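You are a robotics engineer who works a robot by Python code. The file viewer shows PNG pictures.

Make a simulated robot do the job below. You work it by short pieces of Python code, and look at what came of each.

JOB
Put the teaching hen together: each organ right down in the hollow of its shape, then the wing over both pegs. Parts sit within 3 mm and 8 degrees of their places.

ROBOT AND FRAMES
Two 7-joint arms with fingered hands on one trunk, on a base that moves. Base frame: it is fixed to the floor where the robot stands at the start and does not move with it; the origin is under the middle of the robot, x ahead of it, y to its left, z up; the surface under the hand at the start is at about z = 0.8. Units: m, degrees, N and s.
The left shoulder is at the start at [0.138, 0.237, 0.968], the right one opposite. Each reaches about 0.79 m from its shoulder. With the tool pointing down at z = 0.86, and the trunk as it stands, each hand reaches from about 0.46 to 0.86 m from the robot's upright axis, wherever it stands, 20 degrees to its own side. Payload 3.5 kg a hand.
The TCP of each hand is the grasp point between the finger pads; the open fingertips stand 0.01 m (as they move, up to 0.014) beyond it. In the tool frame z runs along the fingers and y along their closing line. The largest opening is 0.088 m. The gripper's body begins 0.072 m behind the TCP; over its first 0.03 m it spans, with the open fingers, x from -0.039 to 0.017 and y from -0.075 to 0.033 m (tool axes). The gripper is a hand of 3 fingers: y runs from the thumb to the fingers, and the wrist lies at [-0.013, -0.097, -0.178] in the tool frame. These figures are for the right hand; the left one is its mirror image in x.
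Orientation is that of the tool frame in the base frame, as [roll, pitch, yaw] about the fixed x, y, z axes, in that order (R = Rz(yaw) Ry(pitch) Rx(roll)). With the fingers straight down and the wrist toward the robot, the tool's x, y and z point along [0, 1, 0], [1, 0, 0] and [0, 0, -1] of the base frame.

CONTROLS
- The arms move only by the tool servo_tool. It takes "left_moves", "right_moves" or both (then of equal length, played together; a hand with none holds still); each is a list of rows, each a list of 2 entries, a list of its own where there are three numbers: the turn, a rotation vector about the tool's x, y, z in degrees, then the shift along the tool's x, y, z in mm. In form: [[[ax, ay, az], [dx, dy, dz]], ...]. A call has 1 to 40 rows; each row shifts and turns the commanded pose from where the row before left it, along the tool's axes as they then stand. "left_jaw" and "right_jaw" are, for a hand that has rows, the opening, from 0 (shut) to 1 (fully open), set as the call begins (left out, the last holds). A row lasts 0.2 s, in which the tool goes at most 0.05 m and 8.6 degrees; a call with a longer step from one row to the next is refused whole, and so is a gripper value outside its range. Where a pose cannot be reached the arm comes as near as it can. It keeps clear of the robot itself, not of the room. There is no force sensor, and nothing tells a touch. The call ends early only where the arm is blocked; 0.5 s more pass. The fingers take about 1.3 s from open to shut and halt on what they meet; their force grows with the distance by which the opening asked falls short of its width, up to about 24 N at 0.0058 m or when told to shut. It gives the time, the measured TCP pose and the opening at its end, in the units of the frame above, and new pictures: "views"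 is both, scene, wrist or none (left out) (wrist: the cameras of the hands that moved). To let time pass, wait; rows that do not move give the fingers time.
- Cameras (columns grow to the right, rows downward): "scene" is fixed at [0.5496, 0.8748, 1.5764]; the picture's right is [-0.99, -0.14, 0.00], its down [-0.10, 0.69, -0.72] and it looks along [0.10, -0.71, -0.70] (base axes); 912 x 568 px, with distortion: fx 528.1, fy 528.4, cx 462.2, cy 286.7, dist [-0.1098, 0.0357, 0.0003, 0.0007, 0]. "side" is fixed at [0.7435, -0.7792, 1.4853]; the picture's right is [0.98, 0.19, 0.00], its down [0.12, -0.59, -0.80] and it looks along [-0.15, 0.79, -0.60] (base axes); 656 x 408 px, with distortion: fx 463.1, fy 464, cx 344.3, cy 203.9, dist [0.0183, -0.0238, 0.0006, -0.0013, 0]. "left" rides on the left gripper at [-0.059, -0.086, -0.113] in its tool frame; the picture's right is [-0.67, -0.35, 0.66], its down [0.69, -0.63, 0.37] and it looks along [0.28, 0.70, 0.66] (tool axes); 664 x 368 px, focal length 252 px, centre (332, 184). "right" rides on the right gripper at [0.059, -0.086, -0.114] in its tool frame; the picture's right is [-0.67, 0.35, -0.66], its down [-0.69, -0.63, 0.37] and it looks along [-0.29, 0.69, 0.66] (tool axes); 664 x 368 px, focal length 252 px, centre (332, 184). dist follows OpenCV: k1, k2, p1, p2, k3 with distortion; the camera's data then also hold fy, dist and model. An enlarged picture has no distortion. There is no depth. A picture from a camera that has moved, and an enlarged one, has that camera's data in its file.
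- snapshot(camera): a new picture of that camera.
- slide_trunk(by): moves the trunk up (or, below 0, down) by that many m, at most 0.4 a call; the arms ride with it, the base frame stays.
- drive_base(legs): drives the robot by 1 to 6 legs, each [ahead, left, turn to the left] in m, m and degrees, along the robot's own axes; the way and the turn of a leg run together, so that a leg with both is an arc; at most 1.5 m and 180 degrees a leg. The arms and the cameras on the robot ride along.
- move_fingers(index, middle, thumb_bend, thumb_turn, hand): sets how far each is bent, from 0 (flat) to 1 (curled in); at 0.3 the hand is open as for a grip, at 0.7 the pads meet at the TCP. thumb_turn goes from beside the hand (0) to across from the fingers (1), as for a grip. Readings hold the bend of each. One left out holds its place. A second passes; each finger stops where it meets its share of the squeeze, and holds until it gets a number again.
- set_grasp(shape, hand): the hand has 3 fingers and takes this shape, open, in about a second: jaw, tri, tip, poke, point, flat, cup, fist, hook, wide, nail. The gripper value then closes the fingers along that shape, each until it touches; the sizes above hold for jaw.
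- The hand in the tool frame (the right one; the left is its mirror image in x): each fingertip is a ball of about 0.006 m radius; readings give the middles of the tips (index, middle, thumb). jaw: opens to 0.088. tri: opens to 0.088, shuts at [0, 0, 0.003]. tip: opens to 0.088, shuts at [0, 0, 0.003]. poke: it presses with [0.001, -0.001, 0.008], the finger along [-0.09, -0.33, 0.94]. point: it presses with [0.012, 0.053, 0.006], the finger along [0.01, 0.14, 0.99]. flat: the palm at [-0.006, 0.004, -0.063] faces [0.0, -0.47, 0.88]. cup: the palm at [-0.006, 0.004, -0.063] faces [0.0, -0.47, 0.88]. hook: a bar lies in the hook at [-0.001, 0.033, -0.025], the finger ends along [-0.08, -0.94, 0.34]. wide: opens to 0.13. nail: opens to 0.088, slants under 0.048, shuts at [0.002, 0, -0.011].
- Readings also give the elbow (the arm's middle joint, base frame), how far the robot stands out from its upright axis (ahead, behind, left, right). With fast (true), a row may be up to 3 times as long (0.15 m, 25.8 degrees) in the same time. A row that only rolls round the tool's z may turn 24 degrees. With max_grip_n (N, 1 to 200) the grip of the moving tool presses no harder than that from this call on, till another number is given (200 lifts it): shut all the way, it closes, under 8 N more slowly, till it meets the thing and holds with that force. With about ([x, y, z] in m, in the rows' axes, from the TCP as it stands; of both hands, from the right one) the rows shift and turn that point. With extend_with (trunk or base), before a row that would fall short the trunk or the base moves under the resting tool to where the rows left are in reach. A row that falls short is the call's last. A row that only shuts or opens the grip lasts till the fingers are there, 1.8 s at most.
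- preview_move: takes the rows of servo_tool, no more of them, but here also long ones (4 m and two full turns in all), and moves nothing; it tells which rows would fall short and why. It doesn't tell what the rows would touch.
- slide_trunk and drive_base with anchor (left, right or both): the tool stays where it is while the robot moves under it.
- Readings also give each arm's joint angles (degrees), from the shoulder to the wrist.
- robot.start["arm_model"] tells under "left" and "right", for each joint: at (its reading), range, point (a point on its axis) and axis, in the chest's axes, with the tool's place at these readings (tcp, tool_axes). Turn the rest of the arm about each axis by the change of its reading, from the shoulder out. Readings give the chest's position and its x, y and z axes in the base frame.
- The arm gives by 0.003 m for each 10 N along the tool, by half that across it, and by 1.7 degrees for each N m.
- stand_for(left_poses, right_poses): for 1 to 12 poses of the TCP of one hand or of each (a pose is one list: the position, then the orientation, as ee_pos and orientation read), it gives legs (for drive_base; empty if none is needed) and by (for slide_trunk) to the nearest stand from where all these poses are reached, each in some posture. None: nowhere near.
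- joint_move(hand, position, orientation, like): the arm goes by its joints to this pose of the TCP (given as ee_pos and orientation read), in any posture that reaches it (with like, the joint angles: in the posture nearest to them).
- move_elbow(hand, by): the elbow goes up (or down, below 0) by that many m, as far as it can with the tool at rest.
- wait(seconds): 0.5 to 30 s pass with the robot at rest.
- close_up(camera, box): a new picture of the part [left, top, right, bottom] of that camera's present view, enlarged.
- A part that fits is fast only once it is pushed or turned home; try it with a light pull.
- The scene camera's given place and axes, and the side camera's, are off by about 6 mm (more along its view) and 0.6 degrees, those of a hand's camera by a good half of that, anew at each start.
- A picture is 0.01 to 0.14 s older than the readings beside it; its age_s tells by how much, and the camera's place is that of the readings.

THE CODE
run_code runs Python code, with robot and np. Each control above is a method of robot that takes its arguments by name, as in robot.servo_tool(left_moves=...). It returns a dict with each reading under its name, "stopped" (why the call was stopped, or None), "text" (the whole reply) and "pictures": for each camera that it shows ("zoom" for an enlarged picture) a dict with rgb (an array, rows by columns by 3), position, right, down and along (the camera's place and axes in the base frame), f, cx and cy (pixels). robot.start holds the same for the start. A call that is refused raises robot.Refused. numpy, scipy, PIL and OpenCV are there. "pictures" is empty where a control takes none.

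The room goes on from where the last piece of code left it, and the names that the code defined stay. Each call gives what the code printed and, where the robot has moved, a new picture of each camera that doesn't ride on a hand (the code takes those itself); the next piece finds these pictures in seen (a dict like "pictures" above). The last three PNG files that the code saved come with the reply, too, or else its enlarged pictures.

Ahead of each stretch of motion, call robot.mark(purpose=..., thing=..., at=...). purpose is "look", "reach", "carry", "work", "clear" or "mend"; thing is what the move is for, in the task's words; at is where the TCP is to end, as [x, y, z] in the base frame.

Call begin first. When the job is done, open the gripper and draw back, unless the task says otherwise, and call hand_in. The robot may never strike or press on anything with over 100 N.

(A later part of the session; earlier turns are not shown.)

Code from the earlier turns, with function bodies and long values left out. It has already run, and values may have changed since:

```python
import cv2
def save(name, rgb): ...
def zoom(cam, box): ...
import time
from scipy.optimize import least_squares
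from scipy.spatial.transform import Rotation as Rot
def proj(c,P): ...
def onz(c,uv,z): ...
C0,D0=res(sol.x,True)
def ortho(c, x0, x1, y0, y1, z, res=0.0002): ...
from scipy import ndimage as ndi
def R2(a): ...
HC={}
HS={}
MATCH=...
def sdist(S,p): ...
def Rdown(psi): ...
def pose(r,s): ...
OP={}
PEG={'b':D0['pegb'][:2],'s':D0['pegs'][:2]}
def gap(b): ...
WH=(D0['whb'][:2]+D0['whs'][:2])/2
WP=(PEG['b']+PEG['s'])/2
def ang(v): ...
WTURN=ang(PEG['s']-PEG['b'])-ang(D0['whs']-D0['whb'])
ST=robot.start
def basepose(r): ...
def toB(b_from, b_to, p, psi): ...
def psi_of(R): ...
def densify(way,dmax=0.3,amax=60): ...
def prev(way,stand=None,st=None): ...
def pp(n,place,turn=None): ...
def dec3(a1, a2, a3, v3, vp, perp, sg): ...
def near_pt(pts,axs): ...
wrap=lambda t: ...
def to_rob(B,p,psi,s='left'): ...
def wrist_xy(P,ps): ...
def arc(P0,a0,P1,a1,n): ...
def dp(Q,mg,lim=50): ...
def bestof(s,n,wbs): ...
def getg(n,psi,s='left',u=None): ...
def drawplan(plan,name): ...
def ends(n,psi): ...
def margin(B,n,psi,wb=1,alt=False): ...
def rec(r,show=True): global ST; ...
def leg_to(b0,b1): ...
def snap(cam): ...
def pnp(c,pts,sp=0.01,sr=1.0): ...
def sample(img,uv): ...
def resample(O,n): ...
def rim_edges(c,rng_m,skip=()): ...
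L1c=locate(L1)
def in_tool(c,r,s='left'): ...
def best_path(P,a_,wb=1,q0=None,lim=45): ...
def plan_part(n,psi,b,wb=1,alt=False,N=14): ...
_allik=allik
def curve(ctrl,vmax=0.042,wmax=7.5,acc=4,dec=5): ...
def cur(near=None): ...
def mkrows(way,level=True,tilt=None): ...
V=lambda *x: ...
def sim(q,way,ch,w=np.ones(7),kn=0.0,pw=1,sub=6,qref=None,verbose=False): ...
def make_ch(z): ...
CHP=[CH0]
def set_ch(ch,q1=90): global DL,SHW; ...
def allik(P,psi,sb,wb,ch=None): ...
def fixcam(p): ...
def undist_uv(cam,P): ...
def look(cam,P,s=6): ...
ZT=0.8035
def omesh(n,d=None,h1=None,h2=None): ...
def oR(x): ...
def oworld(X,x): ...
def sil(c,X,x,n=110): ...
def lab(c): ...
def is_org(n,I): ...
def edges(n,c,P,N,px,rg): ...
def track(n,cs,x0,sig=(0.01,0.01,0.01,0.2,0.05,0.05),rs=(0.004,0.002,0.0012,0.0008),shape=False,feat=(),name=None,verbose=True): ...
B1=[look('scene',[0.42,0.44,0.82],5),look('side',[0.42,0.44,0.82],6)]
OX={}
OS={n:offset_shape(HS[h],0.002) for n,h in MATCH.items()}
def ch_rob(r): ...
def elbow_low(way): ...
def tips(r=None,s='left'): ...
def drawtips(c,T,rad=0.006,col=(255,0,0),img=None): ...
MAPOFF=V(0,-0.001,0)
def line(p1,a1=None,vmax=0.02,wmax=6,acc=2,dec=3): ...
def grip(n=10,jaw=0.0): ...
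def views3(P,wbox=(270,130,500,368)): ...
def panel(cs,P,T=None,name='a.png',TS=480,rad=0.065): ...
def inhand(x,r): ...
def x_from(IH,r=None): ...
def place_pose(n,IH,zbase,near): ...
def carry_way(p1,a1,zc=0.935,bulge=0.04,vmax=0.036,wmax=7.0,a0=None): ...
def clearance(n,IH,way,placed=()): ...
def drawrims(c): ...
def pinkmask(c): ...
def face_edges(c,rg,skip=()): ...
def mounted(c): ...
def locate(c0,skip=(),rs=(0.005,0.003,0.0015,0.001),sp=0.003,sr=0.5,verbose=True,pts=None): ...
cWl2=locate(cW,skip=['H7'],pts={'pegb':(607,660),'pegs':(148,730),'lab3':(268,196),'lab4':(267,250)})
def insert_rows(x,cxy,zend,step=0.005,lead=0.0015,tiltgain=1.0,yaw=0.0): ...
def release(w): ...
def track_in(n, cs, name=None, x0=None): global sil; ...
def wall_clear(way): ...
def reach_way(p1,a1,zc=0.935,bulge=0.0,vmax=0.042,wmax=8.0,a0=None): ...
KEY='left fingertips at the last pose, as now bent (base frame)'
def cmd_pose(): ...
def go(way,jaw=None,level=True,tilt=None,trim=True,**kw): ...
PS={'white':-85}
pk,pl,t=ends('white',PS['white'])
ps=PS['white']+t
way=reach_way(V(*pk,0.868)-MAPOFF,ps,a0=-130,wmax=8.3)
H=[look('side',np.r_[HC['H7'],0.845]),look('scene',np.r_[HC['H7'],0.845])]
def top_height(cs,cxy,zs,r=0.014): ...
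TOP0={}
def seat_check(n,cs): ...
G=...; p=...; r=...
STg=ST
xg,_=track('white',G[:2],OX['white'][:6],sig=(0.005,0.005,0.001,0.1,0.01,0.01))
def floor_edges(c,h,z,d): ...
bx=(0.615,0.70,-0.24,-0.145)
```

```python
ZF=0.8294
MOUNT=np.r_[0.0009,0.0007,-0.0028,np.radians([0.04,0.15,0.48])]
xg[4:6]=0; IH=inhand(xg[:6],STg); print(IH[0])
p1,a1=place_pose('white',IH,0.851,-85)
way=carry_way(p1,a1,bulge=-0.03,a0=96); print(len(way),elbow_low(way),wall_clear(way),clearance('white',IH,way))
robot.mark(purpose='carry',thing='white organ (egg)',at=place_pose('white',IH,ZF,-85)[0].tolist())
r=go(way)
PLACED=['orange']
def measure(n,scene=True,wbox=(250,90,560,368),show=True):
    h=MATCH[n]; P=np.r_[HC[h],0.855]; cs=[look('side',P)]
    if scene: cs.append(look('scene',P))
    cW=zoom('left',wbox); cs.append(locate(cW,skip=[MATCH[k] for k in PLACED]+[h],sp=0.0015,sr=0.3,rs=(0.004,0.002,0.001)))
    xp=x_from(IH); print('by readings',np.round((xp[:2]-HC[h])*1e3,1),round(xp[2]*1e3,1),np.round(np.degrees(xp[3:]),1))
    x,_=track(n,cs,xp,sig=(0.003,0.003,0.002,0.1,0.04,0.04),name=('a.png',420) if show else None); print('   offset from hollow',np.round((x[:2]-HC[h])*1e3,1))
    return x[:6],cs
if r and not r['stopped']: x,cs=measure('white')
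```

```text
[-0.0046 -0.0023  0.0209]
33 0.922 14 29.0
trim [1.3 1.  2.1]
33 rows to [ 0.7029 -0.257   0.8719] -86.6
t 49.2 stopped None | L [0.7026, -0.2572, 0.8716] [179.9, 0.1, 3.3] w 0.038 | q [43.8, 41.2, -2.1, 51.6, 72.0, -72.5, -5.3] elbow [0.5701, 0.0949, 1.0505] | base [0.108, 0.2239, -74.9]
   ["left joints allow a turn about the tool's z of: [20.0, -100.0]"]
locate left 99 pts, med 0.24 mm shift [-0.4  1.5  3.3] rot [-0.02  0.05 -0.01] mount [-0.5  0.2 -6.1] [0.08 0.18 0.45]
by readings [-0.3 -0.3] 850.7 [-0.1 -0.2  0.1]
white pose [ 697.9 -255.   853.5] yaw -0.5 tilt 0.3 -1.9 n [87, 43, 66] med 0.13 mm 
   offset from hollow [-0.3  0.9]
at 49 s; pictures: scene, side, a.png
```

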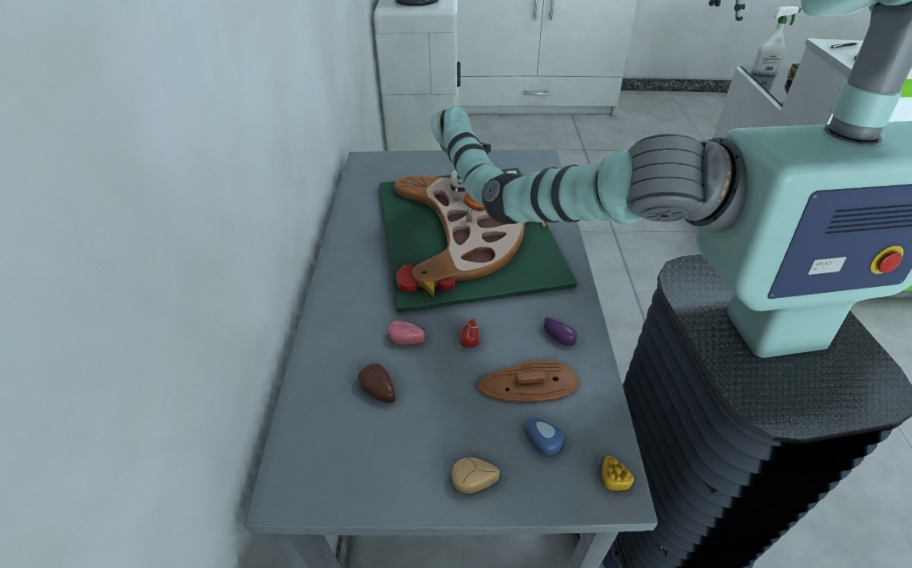

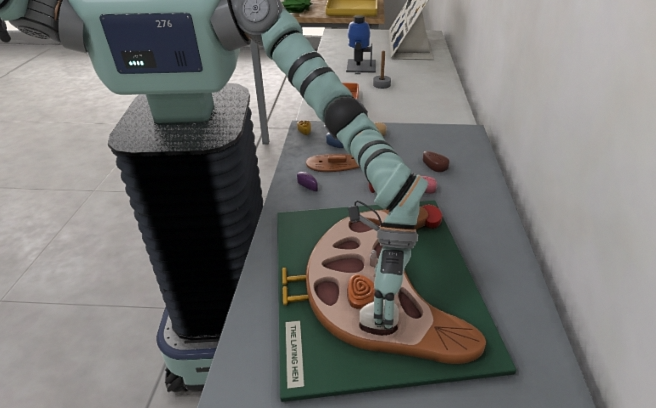

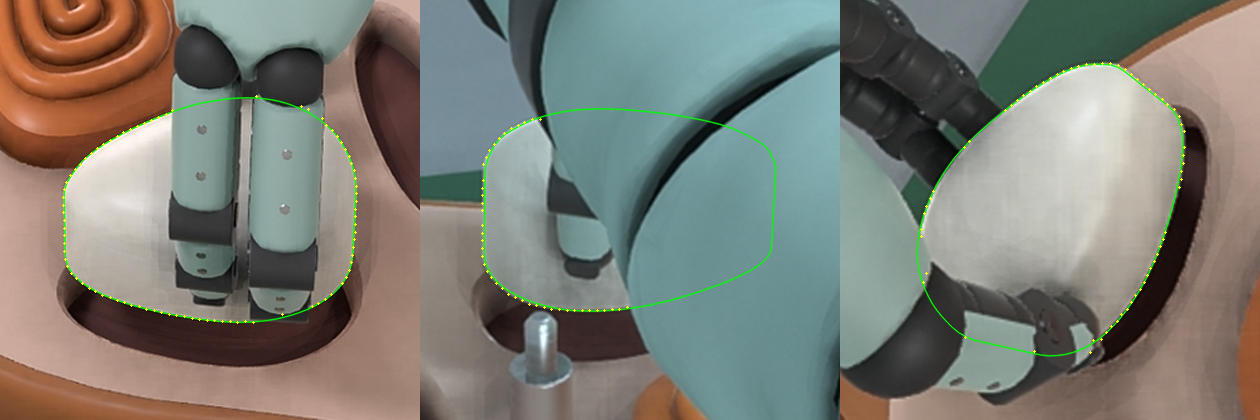

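```python
def insert(n,x,zend=0.8297,tiltgain=0.7,cxy=None):
    global IH
    rows=insert_rows(x,HC[MATCH[n]] if cxy is None else cxy,zend,lead=0.002,tiltgain=tiltgain); IH=inhand(x,ST); w0=ST['left_gripper_width']
    r=rec(robot.servo_tool(left_moves=rows)); xp=x_from(IH)
    print('by readings',np.round((xp[:2]-HC[MATCH[n]])*1e3,1),round(xp[2]*1e3,1),np.round(np.degrees(xp[3:]),1),'width change %.1f'%((ST['left_gripper_width']-w0)*1e3))
    P=np.r_[HC[MATCH[n]],0.845]; cs=[look('side',P),locate(zoom('left',[250,90,560,368]),skip=[MATCH[k] for k in PLACED+[n]],sp=0.002,sr=0.3,rs=(0.004,0.002,0.001))]
    xx,_=track_in(n,cs); panel(cs,P,TS=450,rad=0.055); return xx,xp
xx,xp=insert('white',x)
```

```text
t 50.9 stopped None | L [0.7034, -0.2584, 0.85] [179.9, 1.2, 3.9] w 0.0381 | q [44.9, 39.6, -1.9, 45.5, 71.8, -68.3, -10.2] elbow [0.5651, 0.0871, 1.0451] | base [0.108, 0.2239, -74.9]
   ["left joints allow a turn about the tool's z of: [10.0, -90.0]"]
by readings [ 0.2 -0.4] 832.0 [ 0.1  0.2 -0.8] width change 0.1
locate left 85 pts, med 0.23 mm shift [-0.2  0.1  0.6] rot [-0.05 -0.04 -0.15] mount [ 0.7  0.5 -3.3] [0.16 0.15 0.59]
white pose [ 698.1 -256.4  830.4] yaw 0.3 tilt 0.5 0.4 n [44, 35] med 0.08 mm 
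   offset from hollow [-0.  -0.5] base z 830.4
at 51 s; pictures: scene, side, a.png
```

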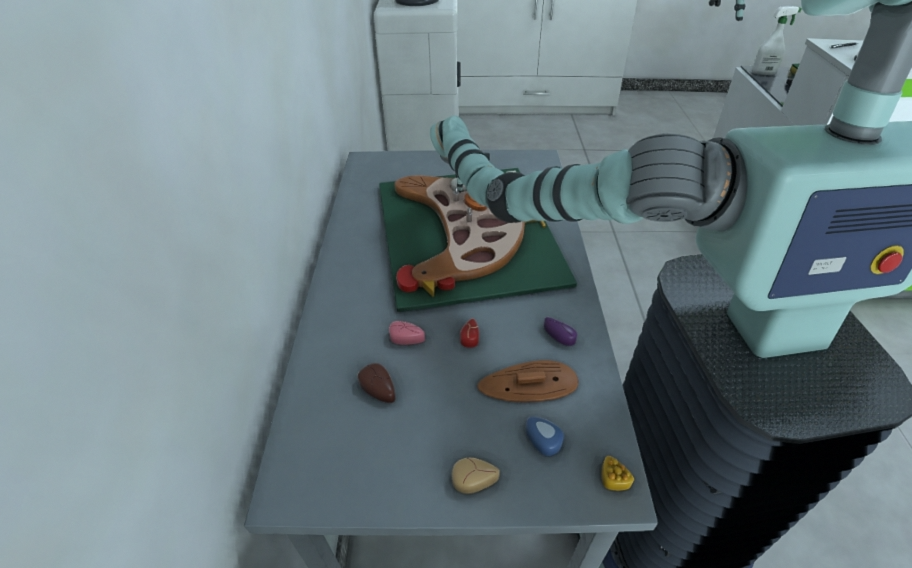

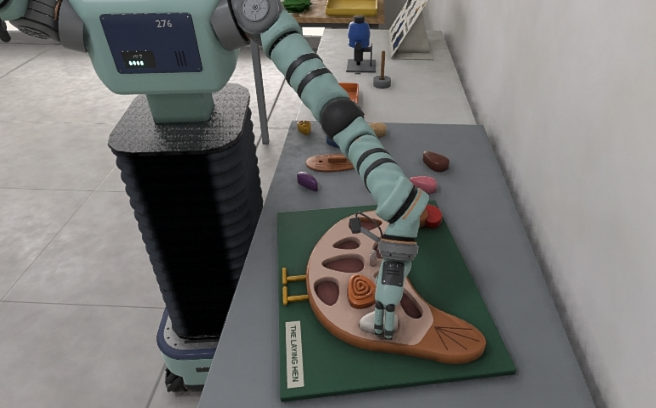

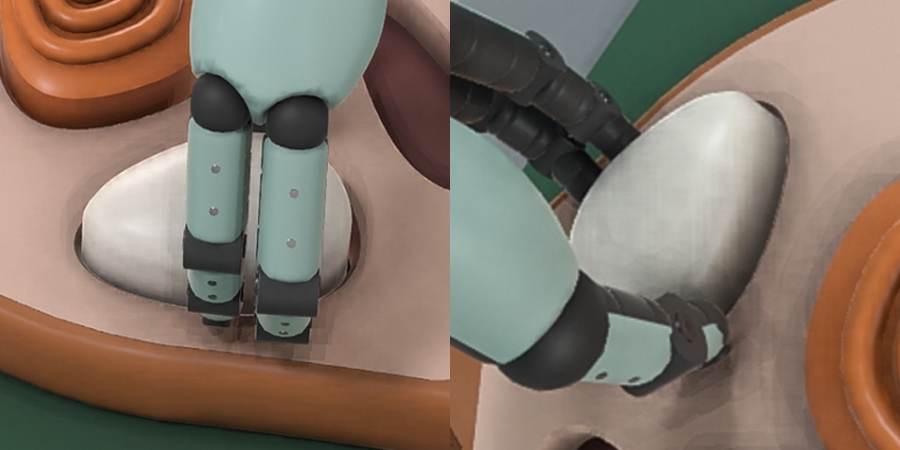

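```python
robot.mark(purpose='clear',thing='white organ (egg)',at=[0.703,-0.258,0.93])
r=release(0.053); PLACED.append('white')
CHR=ch_rob(ST)
def allik(P,psi,sb,wb,ch=None):
    Q,mg,E=_allik(P,psi,sb,wb,CHP[0]); mg=np.where((abs(Q[...,2])<115)&(Q[...,0]<105),mg,-99); return Q,mg,E
cand={'brown':[100,-65],'tan':[-65,120,-160],'pink':[0,180],'red':[-50,120,-160],'yellow':[-52,135,-90,0],'blue':[25,-160,-70],'purple':[32,-145],'wing':[16,-164]}
BS6=np.array([[x,y,h] for x in np.arange(-0.06,0.2,0.04) for y in np.arange(-0.2,0.3,0.06) for h in range(-90,11,15)]); BS6=BS6[[gap(b)>0.035 for b in BS6]]; BS6=np.vstack([basepose(ST),BS6]); print(len(BS6))
t0=time.time(); MM={}
for dz in(0,0.05):
    set_ch((CHR[0]+[0,0,dz],CHR[1]),q1=20)
    for n in cand:
        for p_ in cand[n]:
            for alt in([False,True] if n in('tan','purple') else [False]): MM[dz,n,p_,alt]=margin(BS6,n,p_,1,alt)
    BB={}
    for n in cand:
        ks=[k for k in MM if k[0]==dz and k[1]==n]; A=np.array([MM[k] for k in ks]); BB[n]=(A.max(0),[ks[i] for i in A.argmax(0)])
    Vv=np.array([BB[n][0] for n in cand]); sc_=np.clip(Vv,-5,20).sum(0)+10*(Vv>8).sum(0); print('dz',dz,{k[1:]:int(MM[k].max()) for k in MM if k[0]==dz})
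    for i in [0]+list(np.argsort(-sc_)[:5]): print('  ',BS6[i],' '.join('%s:%d(%d%s)'%(n,Vv[k,i],BB[n][1][i][2],'a' if BB[n][1][i][3] else '') if Vv[k,i]>0 else n+':-' for k,n in enumerate(cand)))
print(time.time()-t0)
```

```text
t 52.4 stopped None | L [0.703, -0.2576, 0.8484] [179.9, 1.2, 3.9] w 0.0525 | q [44.7, 39.6, -1.9, 45.6, 71.7, -68.3, -10.2] elbow [0.5586, 0.086, 1.0455] | base [0.108, 0.2239, -74.9]
   ["left joints allow a turn about the tool's z of: [10.0, -90.0]"]
300
dz 0 {('brown', 100, False): 26, ('brown', -65, False): 29, ('tan', -65, False): 37, ('tan', -65, True): 13, ('tan', 120, False): 8, ('tan', 120, True): 22, ('tan', -160, False): 25, ('tan', -160, True): -99, ('pink', 0, False): 34, ('pink', 180, False): 19, ('red', -50, False): 49, ('red', 120, False): 13, ('red', -160, False): 30, ('yellow', -52, False): 32, ('yellow', 135, False): 4, ('yellow', -90, False): 29, ('yellow', 0, False): 36, ('blue', 25, False): 39, ('blue', -160, False): 8, ('blue', -70, False): 42, ('purple', 32, False): 23, ('purple', 32, True): -46, ('purple', -145, False): -55, ('purple', -145, True): 7, ('wing', 16, False): 32, ('wing', -164, False): 18}
   [  0.108    0.2239 -74.9   ] brown:26(-65) tan:7(120) pink:19(180) red:21(-160) yellow:- blue:4(-160) purple:- wing:-
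   [  0.02  -0.08 -45.  ] brown:16(100) tan:26(-65) pink:23(0) red:27(-50) yellow:25(-90) blue:31(-70) purple:16(32) wing:13(16)
   [  0.02  -0.08 -60.  ] brown:18(100) tan:19(-65) pink:29(0) red:20(-50) yellow:20(0) blue:27(-70) purple:15(32) wing:9(-164)
   [  0.06  -0.14 -45.  ] brown:11(100) tan:20(-65) pink:27(0) red:18(-50) yellow:28(-90) blue:27(-70) purple:17(32) wing:13(-164)
   [  0.06  -0.02 -60.  ] brown:15(100) tan:21(-65) pink:16(0) red:18(-160) yellow:16(-90) blue:24(-70) purple:16(32) wing:17(-164)
   [  0.06  -0.08 -60.  ] brown:15(100) tan:24(-65) pink:20(0) red:15(-160) yellow:19(-90) blue:22(-70) purple:14(32) wing:13(-164)
dz 0.05 {('brown', 100, False): 32, ('brown', -65, False): 20, ('tan', -65, False): 37, ('tan', -65, True): 20, ('tan', 120, False): 16, ('tan', 120, True): 14, ('tan', -160, False): 29, ('tan', -160, True): -58, ('pink', 0, False): 34, ('pink', 180, False): 23, ('red', -50, False): 48, ('red', 120, False): 22, ('red', -160, False): 33, ('yellow', -52, False): 39, ('yellow', 135, False): 7, ('yellow', -90, False): 36, ('yellow', 0, False): 39, ('blue', 25, False): 43, ('blue', -160, False): 14, ('blue', -70, False): 41, ('purple', 32, False): 25, ('purple', 32, True): -6, ('purple', -145, False): -38, ('purple', -145, True): 12, ('wing', 16, False): 38, ('wing', -164, False): 22}
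   [  0.108    0.2239 -74.9   ] brown:16(-65) tan:15(120) pink:20(0) red:26(-160) yellow:- blue:7(-160) purple:- wing:-
   [  0.06  -0.08 -60.  ] brown:14(100) tan:21(-65) pink:25(0) red:23(-160) yellow:22(-90) blue:23(-70) purple:20(32) wing:23(16)
   [  0.02  -0.02 -60.  ] brown:21(100) tan:28(-65) pink:27(0) red:25(-50) yellow:20(-90) blue:36(-70) purple:18(32) wing:14(16)
   [  0.06  -0.02 -75.  ] brown:22(100) tan:24(-65) pink:22(0) red:23(-160) yellow:14(-90) blue:23(-70) purple:18(32) wing:17(16)
   [  0.06  -0.08 -45.  ] brown:11(100) tan:29(-65) pink:30(0) red:24(-160) yellow:30(-90) blue:36(-70) purple:23(32) wing:19(16)
   [  0.06  -0.02 -60.  ] brown:14(100) tan:26(-65) pink:28(0) red:25(-160) yellow:17(-90) blue:31(-70) purple:24(32) wing:12(16)
39.15573859214783
at 52 s; pictures: scene, side
```

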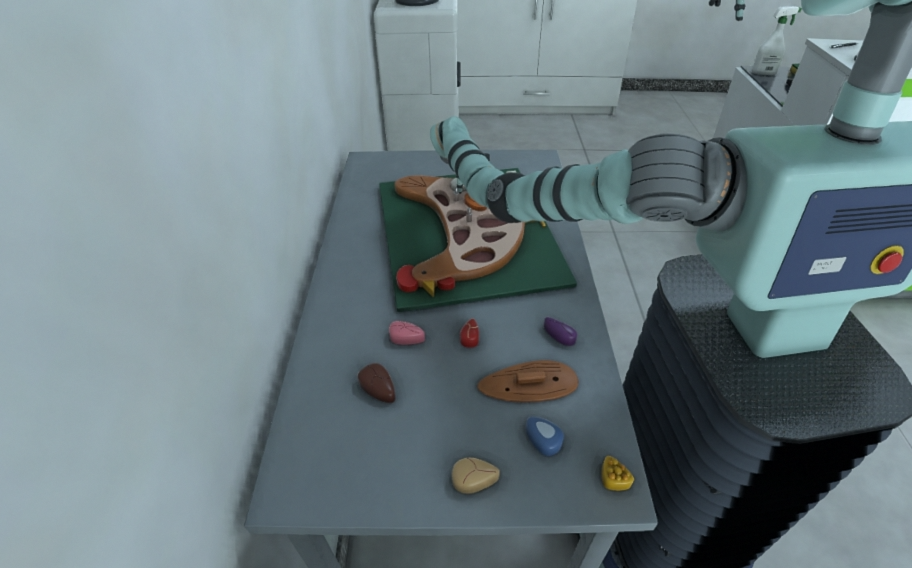

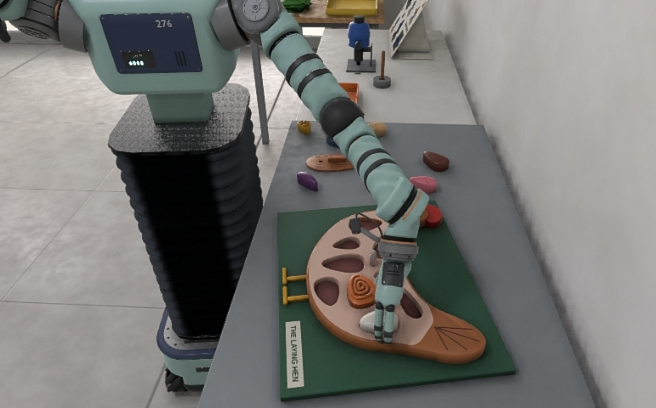

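```python
def arc_ctrl(p0,a0,p1,a1,shw,z,n=3,flat=0.6):
    w=lambda p,a_: p[:2]+wrist_xy(None,np.array(a_))-shw
    w0,w1=w(p0,a0),w(p1,a1); out=[]
    for t in np.arange(1,n+1)/(n+1):
        r_=np.linalg.norm(w0)*(1-t)+np.linalg.norm(w1)*t; th=np.radians(ang(w0)*(1-t)+ang(w1)*t); a_=a0*(1-t)+a1*t
        xy=shw+r_*V(np.cos(th),np.sin(th))-wrist_xy(None,np.array(a_)); lin=p0[:2]*(1-t)+p1[:2]*t
        out.append((np.r_[lin+(xy-lin)*flat,z],a_))
    return out
def shoulder(b): return R2(np.radians(b[2]))@V(0.05,0.2376)+np.array(b[:2])
def seq(items,stand,dz,start):
    way=[start]; shw=shoulder(stand)
    for n,psi in items:
        pk,pl,t=ends(n,psi); A=(np.r_[pk,0.93],psi+t); Bq=(np.r_[pl,0.93],psi)
        way+=arc_ctrl(*way[-1],*A,shw,0.95,1)+[A,(np.r_[pk,0.82],psi+t),A]+arc_ctrl(*A,*Bq,shw,0.95,1)+[Bq,(np.r_[pl,0.848],psi),Bq]
    return [(p-[0,0,dz],a_) for p,a_ in way[1:]]
p0,a0=cur()
for stand,dz in(((0.04,-0.04,-55),0.04),((0.03,-0.06,-50),0.0)):
    print(stand,dz,gap(np.array(stand)))
    q,a_=toB(basepose(ST),np.array(stand,float),V(p0[0],p0[1],0.95+dz),a0)
    for items in([('brown',105),('tan',-65)],[('tan',-65),('pink',0)],[('red',-50),('blue',-70)],[('red',-160),('blue',-70)],[('yellow',-52),('purple',32)],[('purple',32),('wing',16)]):
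        print('  ',items,prev([(q-[0,0,dz],a_)]+seq(items,stand,dz,(q,a_)),stand))
```

```text
(0.04, -0.04, -55) 0.04 0.1169035931420841
   [('brown', 105), ('tan', -65)] ok
   [('tan', -65), ('pink', 0)] ok
   [('red', -50), ('blue', -70)] ok
   [('red', -160), ('blue', -70)] ok
   [('yellow', -52), ('purple', 32)] ok
   [('purple', 32), ('wing', 16)] ok
(0.03, -0.06, -50) 0.0 0.12182182693985699
   [('brown', 105), ('tan', -65)] ok
   [('tan', -65), ('pink', 0)] ok
   [('red', -50), ('blue', -70)] ok
   [('red', -160), ('blue', -70)] ok
   [('yellow', -52), ('purple', 32)] ok
   [('purple', 32), ('wing', 16)] ok
at 52 s; pictures: scene, side
```

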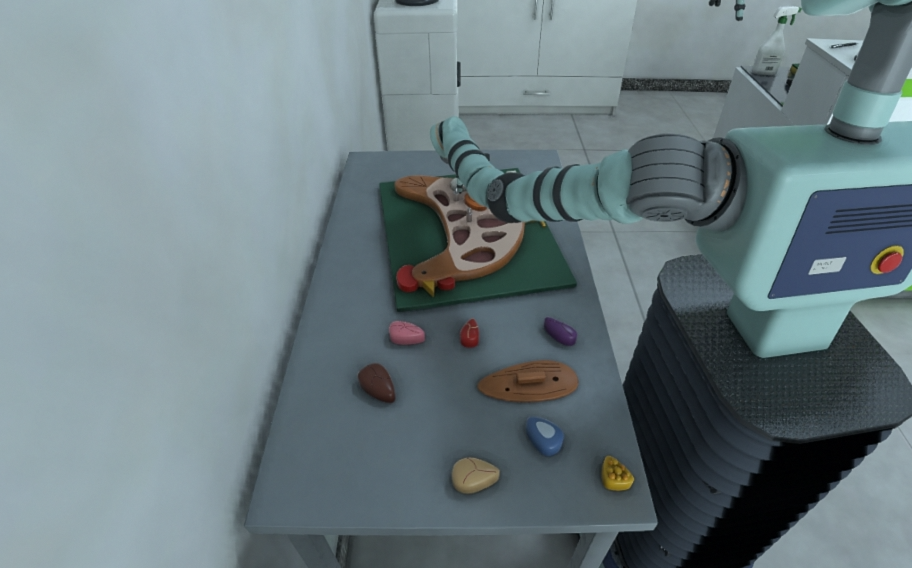

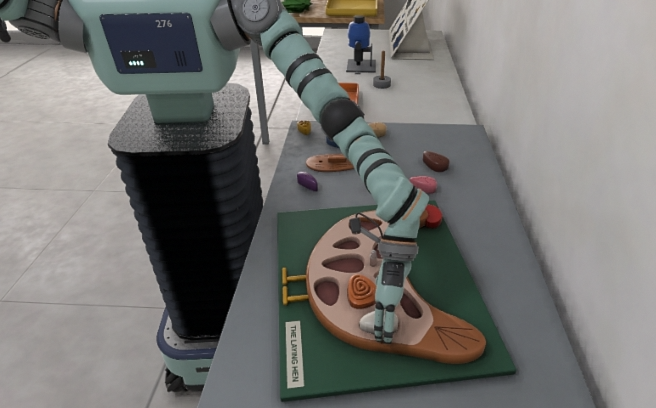

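```python
p0,a0=cur(); r=go(line(p0+[0,0,0.075],vmax=0.03,dec=2),trim=False)
PS['brown']=105; pk,pl,t=ends('brown',105)
robot.mark(purpose='reach',thing='brown organ (liver)',at=[*pk,0.823])
if r and not r['stopped']: r=rec(robot.slide_trunk(by=0.04))
if not r['stopped']: r=rec(robot.drive_base(legs=[leg_to(basepose(ST),(0.04,-0.04,-55))]))
print(ST['chest position'],ch_rob(ST))
g=getg('brown',105); print(g['u'],g['m'],g['t'][:,2],g['w'])
for u in(-0.012,-0.009,-0.006): print(u,[np.round(getg('brown',p_,u=u)['t'][:,2]).tolist() for p_ in(105,110,115)])
```

```text
4 rows to [ 0.703  -0.2576  0.9234] -86.1
t 53.7 stopped None | L [0.7042, -0.2577, 0.9235] [-180.0, 0.1, 3.8] w 0.0524 | q [45.6, 44.2, -1.6, 57.0, 74.4, -80.5, 2.1] elbow [0.5785, 0.0929, 1.0599] | base [0.108, 0.2239, -74.9]
   ["left joints allow a turn about the tool's z of: [30.0, -110.0]"]
t 54.8 stopped None | L [0.7046, -0.2597, 0.9619] [-179.8, 0.2, 3.8] w 0.0524 | q [46.9, 43.1, -3.1, 52.1, 74.0, -78.6, -0.4] elbow [0.5712, 0.0944, 1.1111] | base [0.108, 0.2239, -74.9]
t 57.2 stopped None | L [0.7666, -0.2919, 0.9626] [-179.9, 0.2, 23.7] w 0.0524 | q [46.8, 43.1, -3.1, 52.2, 74.0, -78.7, -0.3] elbow [0.5231, -0.0079, 1.1112] | base [0.0376, -0.0361, -54.4]
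[0.0367, -0.0302, 1.2379] (array([-0.0053,  0.0027,  1.2379]), array([[ 0.9983,  0.006 ,  0.0592],
       [-0.006 ,  1.    , -0.0002],
       [-0.0592, -0.0002,  0.9982]]))
-0.0135 4.094254779850579 [ 4.8853 -4.9738 -0.0214] 0.0504989192070556
-0.012 [[3.0, -6.0, 2.0], [6.0, -3.0, 3.0], [9.0, 1.0, 4.0]]
-0.009 [[1.0, -8.0, 5.0], [4.0, -5.0, 7.0], [7.0, -1.0, 8.0]]
-0.006 [[-1.0, -10.0, 7.0], [2.0, -6.0, 10.0], [6.0, -2.0, 12.0]]
at 57 s; pictures: scene, side
```

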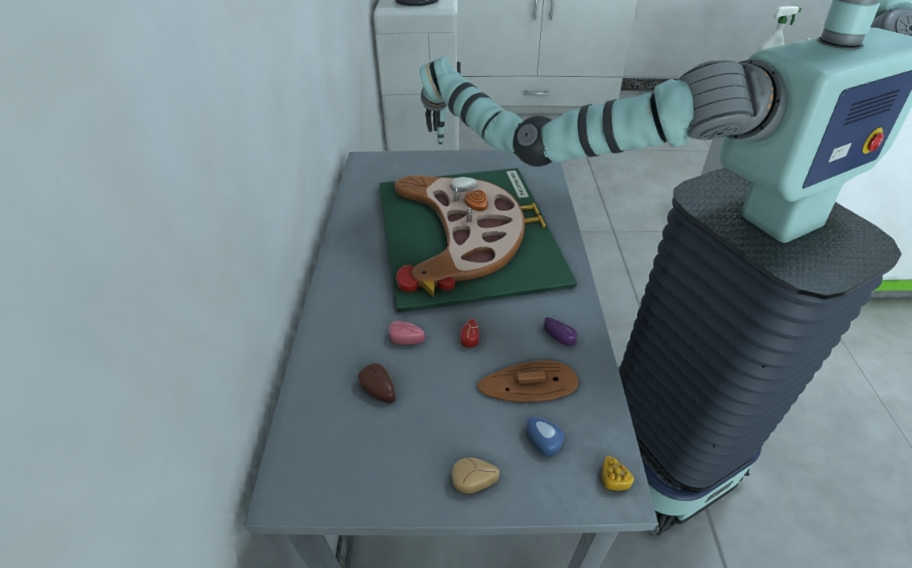

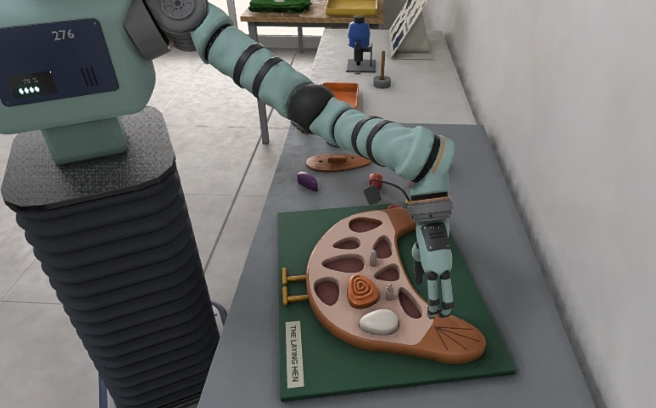

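```python
GU={'brown':-0.0105}
def ends(n,psi):
    if n=='wing': return WH,WP,-WTURN
    g=getg(n,psi,u=GU.get(n)); return OP[n][:2]+R2(np.radians(OP[n][2]))@g['c'],HC[MATCH[n]]+g['c'],OP[n][2]
def move_way(p1,a1,a0=None,zc=0.935,vmax=0.04,wmax=7.5,flat=0.5,lift=True,low=0.035):
    p0,a0=cur(a0); ctrl=[(p0,a0)]
    if lift: ctrl+=[(V(p0[0],p0[1],(p0[2]+zc)/2+0.012),a0),(V(p0[0],p0[1],zc+0.008),a0)]
    ctrl+=arc_ctrl(p0,a0,p1,a1,shoulder(basepose(ST)),zc+0.015,2,flat)
    ctrl+=[(V(p1[0],p1[1],zc+0.005),a1),(p1+[0,0,max(low,(zc-p1[2])*0.55)],a1),(p1,a1)]
    return curve(ctrl,vmax,wmax,acc=3,dec=6)
def tip_clear(way,w,skip=(),IHn=None):
    # least gap of the fingertips (and a held organ) to the things on the table
    pts=np.array([[-0.005,w/2+0.006,0.003],[0.009,w/2+0.006,0.003],[0,-w/2-0.006,0.002],[0,w/2+0.018,-0.006]]); rad=np.full(4,0.006)
    if IHn: X=omesh(IHn[0])[:120:4]@IHn[1][1].T+IHn[1][0]; pts=np.vstack([pts,X]); rad=np.r_[rad,np.zeros(len(X))]
    p0,a0=cur(way[0][1]); W=densify([(p0,a0)]+way,0.004,2); A=np.vstack([pts@Rdown(a_).T+p+MAPOFF for p,a_ in W]); rr=np.tile(rad,len(W)); out={}
    for n in MATCH:
        if n in skip: continue
        c,yw,zt=(HC[MATCH[n]],0,0.860) if n in PLACED else (OP[n][:2],np.radians(OP[n][2]),0.834)
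        out[n]=(np.maximum(sdist(OS[n],(A[:,:2]-c)@R2(yw)),A[:,2]-zt+0.004)-rr).min()
    for k,pg in PEG.items(): out['peg'+k]=(np.maximum(np.linalg.norm(A[:,:2]-pg,axis=1)-0.0065,A[:,2]-0.8755)-rr).min()
    return {k:round(float(v)*1e3) for k,v in out.items() if v<0.015}
ZG=0.8232
def reach(n,a0=None,lift=True,extra=0.022,turn=None,**kw):
    pk,pl,t=ends(n,PS[n]); ps=PS[n]+(t if turn is None else turn); w=min(0.088,getg(n,PS[n],u=GU.get(n))['w']+extra)
    way=move_way(V(*pk,ZG)-MAPOFF,ps,a0=a0,lift=lift,**kw); el=elbow_low(way); print('elbow>=',el,'wall',wall_clear(way),'tips',tip_clear(way,w))
    return way,w,pk,ps
def at_grasp(n):
    p,R=pose(ST,'left'); G=[look('scene',p),look('side',p),mounted(zoom('left',(270,130,500,368)))]
    x,_=track(n,[G[2]],np.r_[OP[n][:2],ZT,np.radians(OP[n][2]),0,0],sig=(0.004,0.004,0.003,0.05,0.003,0.003),rs=(0.005,0.003,0.0015,0.001),verbose=False)
    e=np.r_[OP[n][:2],ZT]-x[:3]; pk=ends(n,PS[n])[0]; print('hand camera: TCP off target by',np.round((p+MAPOFF+e-np.r_[pk,ZG])*1e3,1),'readings:',np.round((p+MAPOFF-np.r_[pk,ZG])*1e3,1))
    panel(G[:2],p,tips()+MAPOFF,TS=360); return p+MAPOFF+e-np.r_[pk,ZG]
way,w,pk,ps=reach('brown',lift=False)
r=go(way,jaw=w/0.088)
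if r and not r['stopped']: e=at_grasp('brown')
```

```text
elbow>= 1.011 wall 102 tips {'brown': 11}
trim [ 1.3 -1.4  0.4]
22 rows to [0.7806 0.3403 0.8232] 51.6
t 62.0 stopped None | L [0.7808, 0.3409, 0.8233] [179.9, 0.2, 141.8] w 0.0719 | q [-12.5, 50.8, 36.9, 55.0, 37.1, -72.3, 84.0] elbow [0.4271, 0.256, 1.0633] | base [0.0375, -0.036, -54.4]
   ["left joints allow a turn about the tool's z of: [70.0, -40.0]"]
hand camera: TCP off target by [1.4 0.4 2. ] readings: [0.2 0.6 0.1]
at 62 s; pictures: scene, side, a.png
```

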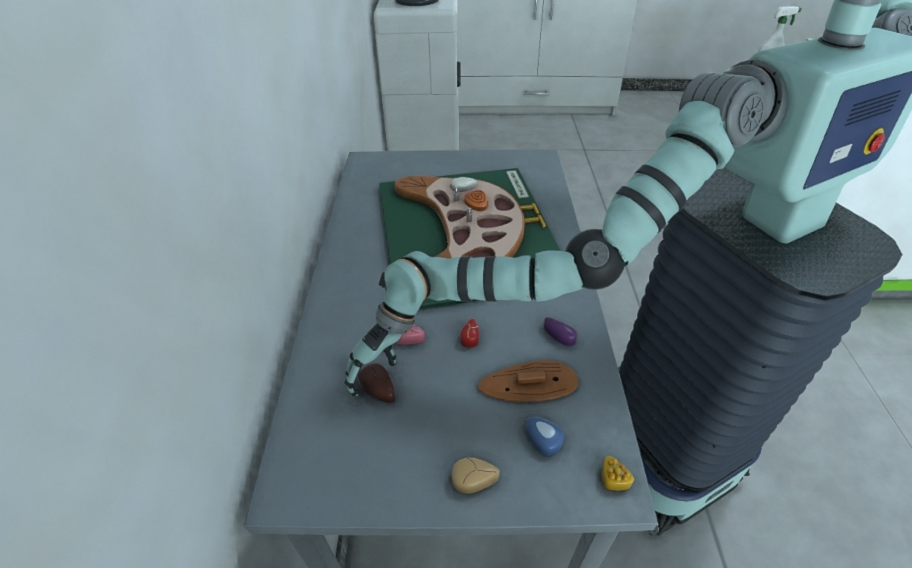

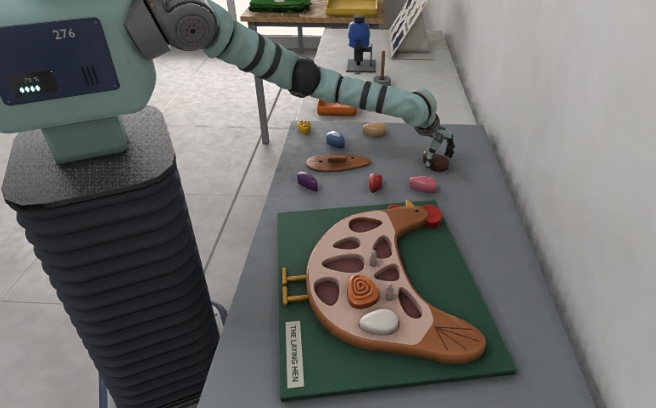

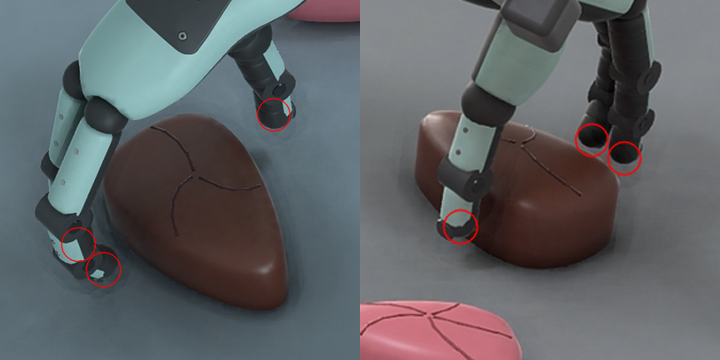

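```python
MAPOFF=V(0.0003,-0.0005,0.0013)
def close_on(n,shift=(0,0,0),force=10):
    global IH,xg
    p,R=pose(ST,'left'); z=[0,0,0]; s=(R.T@np.array(shift,float)*1000).tolist()
    r=rec(robot.servo_tool(left_moves=[[z,s],[z,z],[z,z],[z,z]] if any(shift) else [[z,z]],left_jaw=0.0,max_grip_n=force)); print(ST['left_fingertips'],'expected width %.1f'%(getg(n,PS[n],u=GU.get(n))['w']*1e3))
    p,R=pose(ST,'left'); G=[look('scene',p),look('side',p)]
    xg,_=track(n,G,np.r_[OP[n][:2],ZT,np.radians(OP[n][2]),0,0],sig=(0.005,0.005,0.001,0.1,0.005,0.005),name=('a.png',330)); xg=xg[:6]; xg[4:]=0
    IH=inhand(xg,ST); print('moved',np.round((xg[:2]-OP[n][:2])*1e3,1),'in hand',IH[0])
close_on('brown',(0,0,-0.0015))
def carry(n,zb=0.852,run=True,a0=None,**kw):
    p1,a1=place_pose(n,IH,zb,PS[n]); pk,pl,t=ends(n,PS[n])
    way=move_way(p1,a1,a0=PS[n]+t if a0 is None else a0,vmax=0.036,wmax=7.2,**kw); tc=tip_clear(way,ST['left_gripper_width']+0.003,skip=[n],IHn=(n,IH)); el=elbow_low(way)
    print(len(way),'elbow>=',el,'wall',wall_clear(way),'gaps',tc)
    if not run or el<0.92 or min(list(tc.values())+[99])<4: print('not run'); return None
    robot.mark(purpose='carry',thing=NAME[n],at=place_pose(n,IH,ZF,PS[n])[0].tolist())
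    r=go(way); return r
NAME={'brown':'brown organ (liver)','tan':'tan organ (crop)','pink':'pink organ (lung)','red':'red organ (heart)','blue':'blue organ (gizzard)','yellow':'yellow organ (ovary)','purple':'purple organ (kidney)','wing':'wing'}
carry('brown',run=False)
```

```text
t 63.3 stopped None | L [0.7806, 0.3402, 0.8234] [179.9, 0.2, 141.9] w 0.0484 | q [-12.5, 50.7, 36.9, 55.1, 37.0, -72.3, 84.1] elbow [0.4271, 0.256, 1.0633] | base [0.0375, -0.036, -54.4]
   ["left joints allow a turn about the tool's z of: [70.0, -40.0]"]
[[-0.0043, 0.0307, 0.0042], [0.0088, 0.03, 0.0025], [0.0005, -0.0306, 0.0023]] expected width 50.3
brown pose [772.8 347.1 802.9] yaw -52.6 tilt -0.2 0.6 n [46, 87] med 0.19 mm 
moved [-0.1  0.6] in hand [0.011  0.0008 0.0218]
21 elbow>= 1.001 wall 119 gaps {'orange': 10, 'pegb': 12}
not run
at 63 s; pictures: scene, side, a.png
```

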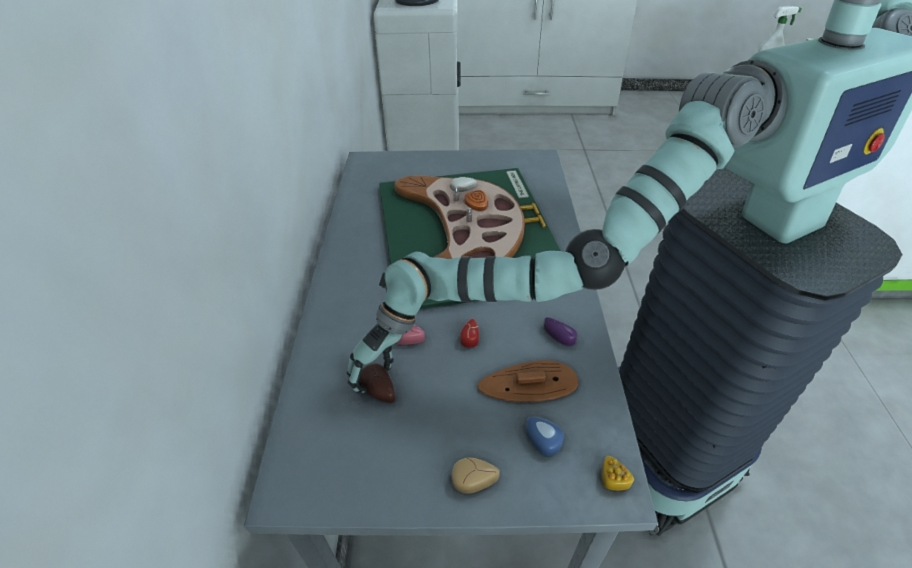

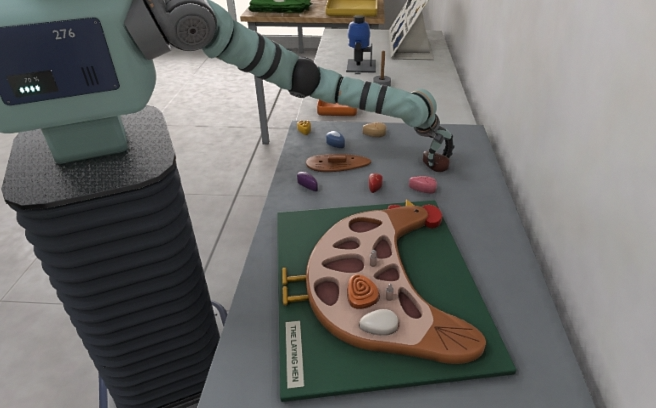

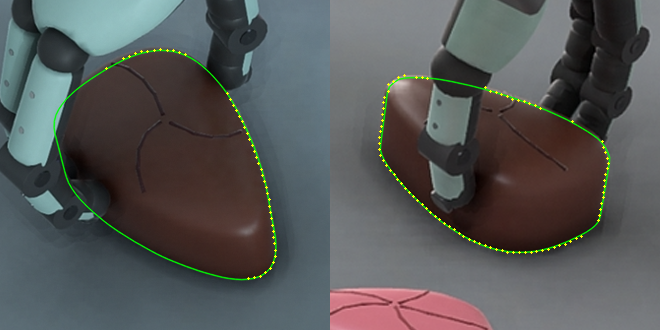

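```python
r=carry('brown')
if r and not r['stopped']: x,cs=measure('brown')
```

```text
21 elbow>= 1.001 wall 119 gaps {'orange': 10, 'pegb': 12}
trim [ 0.5 -1.1  1.5]
21 rows to [ 0.6209 -0.1174  0.8725] 104.5
t 68.4 stopped None | L [0.6203, -0.1169, 0.8737] [179.7, -0.3, -165.6] w 0.0447 | q [49.9, -5.7, 62.3, 75.2, -13.3, -147.8, 167.0] elbow [0.3552, -0.1332, 1.0335] | base [0.0375, -0.036, -54.4]
   ["left joints allow a turn about the tool's z of: [360.0, -20.0]"]
locate left 290 pts, med 0.25 mm shift [-0.6 -0.5 -0.1] rot [ 0.12 -0.03  0.16] mount [ 0.6  1.5 -2.8] [0.03 0.05 0.3 ]
by readings [-0.8  0.6] 853.3 [-0.1  0.1  0.5]
brown pose [ 612.7 -119.3  852.6] yaw -1.1 tilt -2.2 -5.6 n [55, 71, 30] med 0.22 mm 
   offset from hollow [2.3 0.6]
at 68 s; pictures: scene, side, a.png
```

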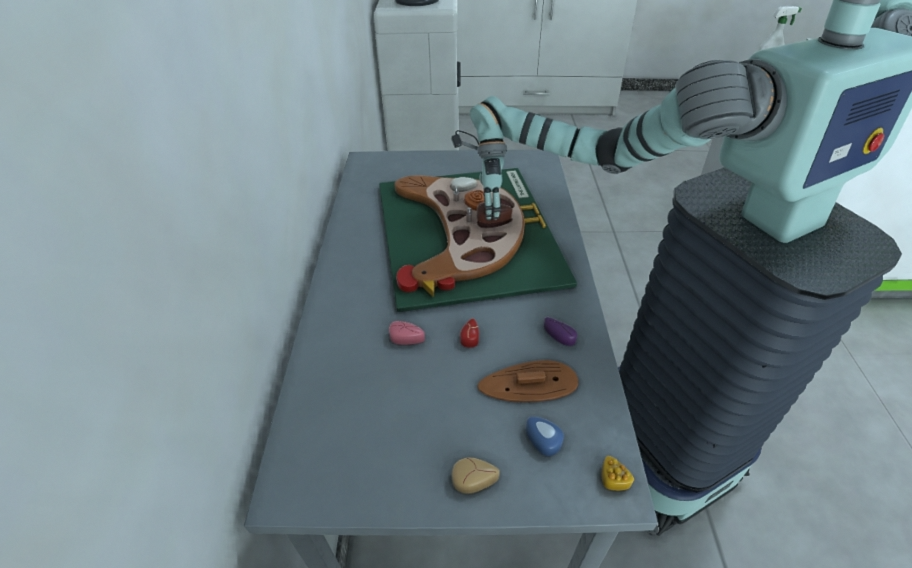

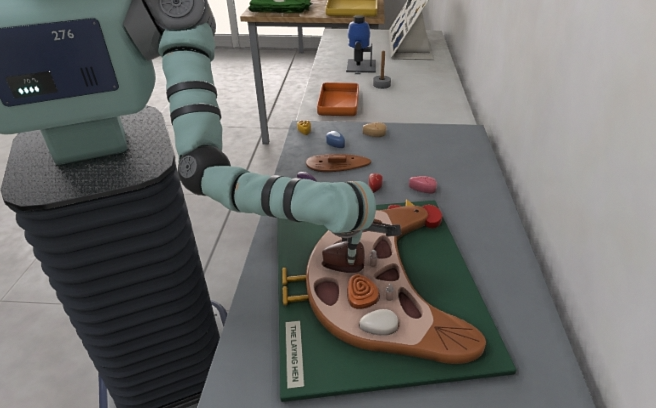

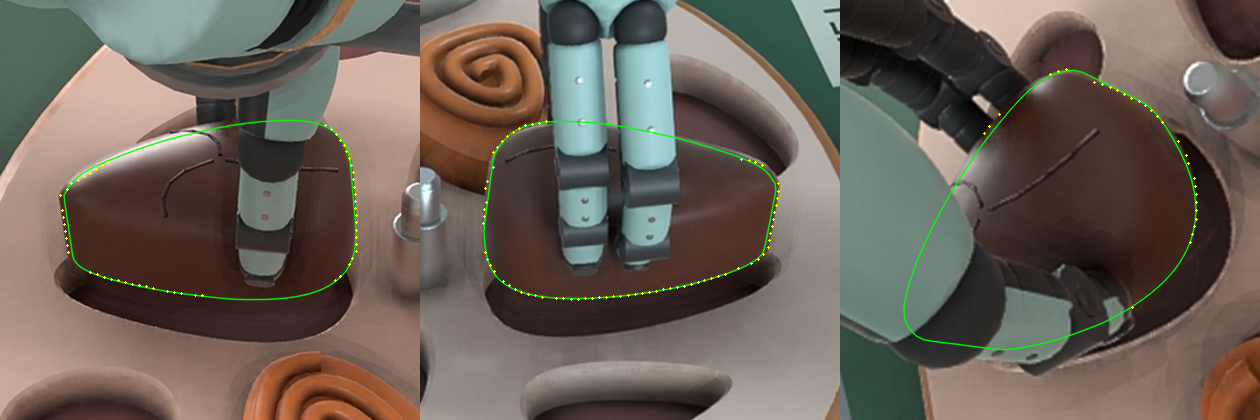

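```python
x,_=track('brown',cs,x,sig=(0.004,0.004,0.004,0.1,0.1,0.1),rs=(0.0015,0.001,0.0008)); x=x[:6]
rows=insert_rows(x,HC['H6'],0.8297,lead=0.002,tiltgain=0.85); t=robot.preview_move(left_moves=rows)['text'].split('\n')[0]; print(t,np.round(rows[0],2))
if 'short' not in t: xx,xp=insert('brown',x,tiltgain=0.85)
```

```text
brown pose [ 612.7 -119.3  852.6] yaw -1.1 tilt -2.3 -5.6 n [53, 72, 31] med 0.22 mm 
every row is in reach [[-3.    4.16 -1.08]
 [ 0.75 -1.02  2.68]]
t 70.4 stopped None | L [0.6207, -0.1195, 0.8488] [177.0, -4.3, -164.5] w 0.0446 | q [51.8, -2.3, 66.5, 64.5, -14.6, -146.9, 170.1] elbow [0.3723, -0.1293, 1.041] | base [0.0376, -0.036, -54.4]
   ["left joints allow a turn about the tool's z of: [360.0, -10.0]"]
by readings [ 1.  -1.5] 828.4 [-0.1 -0.6 -1.1] width change -0.1
locate left 253 pts, med 0.23 mm shift [-1.3  0.1  0.6] rot [ 0.11 -0.63  0.1 ] mount [-0.4  1.1 -2.4] [ 0.13  0.54 -0.02]
brown pose [ 610.4 -121.3  831.2] yaw 1.8 tilt 1.0 5.8 n [42, 15] med 0.27 mm 
   offset from hollow [-0.1 -1.4] base z 831.2
at 70 s; pictures: scene, side, a.png
```

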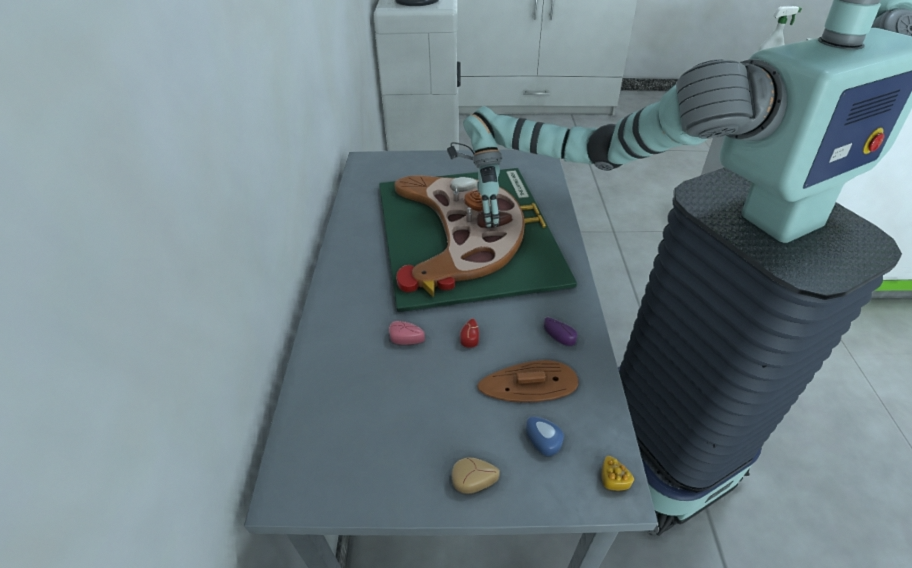

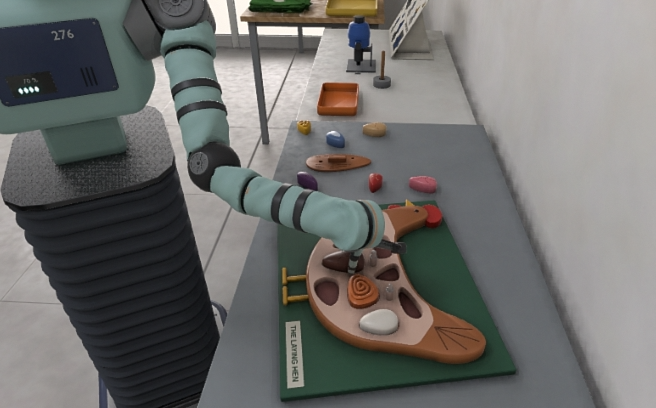

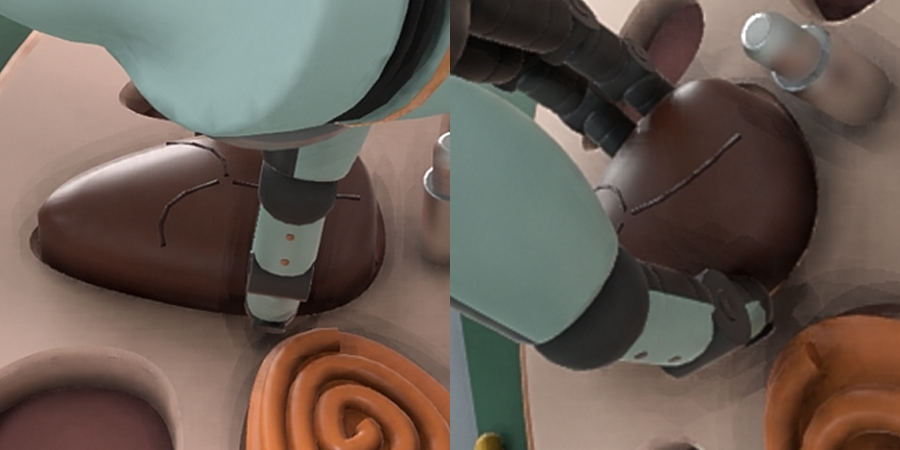

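```python
robot.mark(purpose='clear',thing=NAME['brown'],at=[0.62,-0.119,0.93])
r=release(0.057); PLACED.append('brown')
PS['tan']=-62; GU['tan']=-0.004; g=getg('tan',-62,u=-0.004); print(g['t'][:,2],g['w'])
def seat_full(n,name='b.png',TS=330):
    P=np.r_[HC[MATCH[n]],0.845]; H=[look('side',P),look('scene',P)]; seat_check(n,H); x,_=track_in(n,H); panel(H,P,name=name,TS=TS,rad=0.055); return H
ZG=0.8228
way,w,pk,ps=reach('tan',a0=105,extra=0.016)
print(prev(way[3::4]+[way[-1]]+pp('tan',-62)[2:]))
```

```text
t 71.6 stopped None | L [0.6204, -0.1193, 0.8486] [177.0, -4.4, -164.6] w 0.0595 | q [51.8, -2.3, 66.5, 64.5, -14.6, -146.9, 170.1] elbow [0.3723, -0.1293, 1.041] | base [0.0375, -0.036, -54.4]
   ["left joints allow a turn about the tool's z of: [360.0, -10.0]"]
[  1.7681 -13.2496   4.0537] 0.048394046063013674
elbow>= 0.984 wall 217 tips {'brown': 5, 'tan': 7, 'orange': -2}
ok
at 72 s; pictures: scene, side
```

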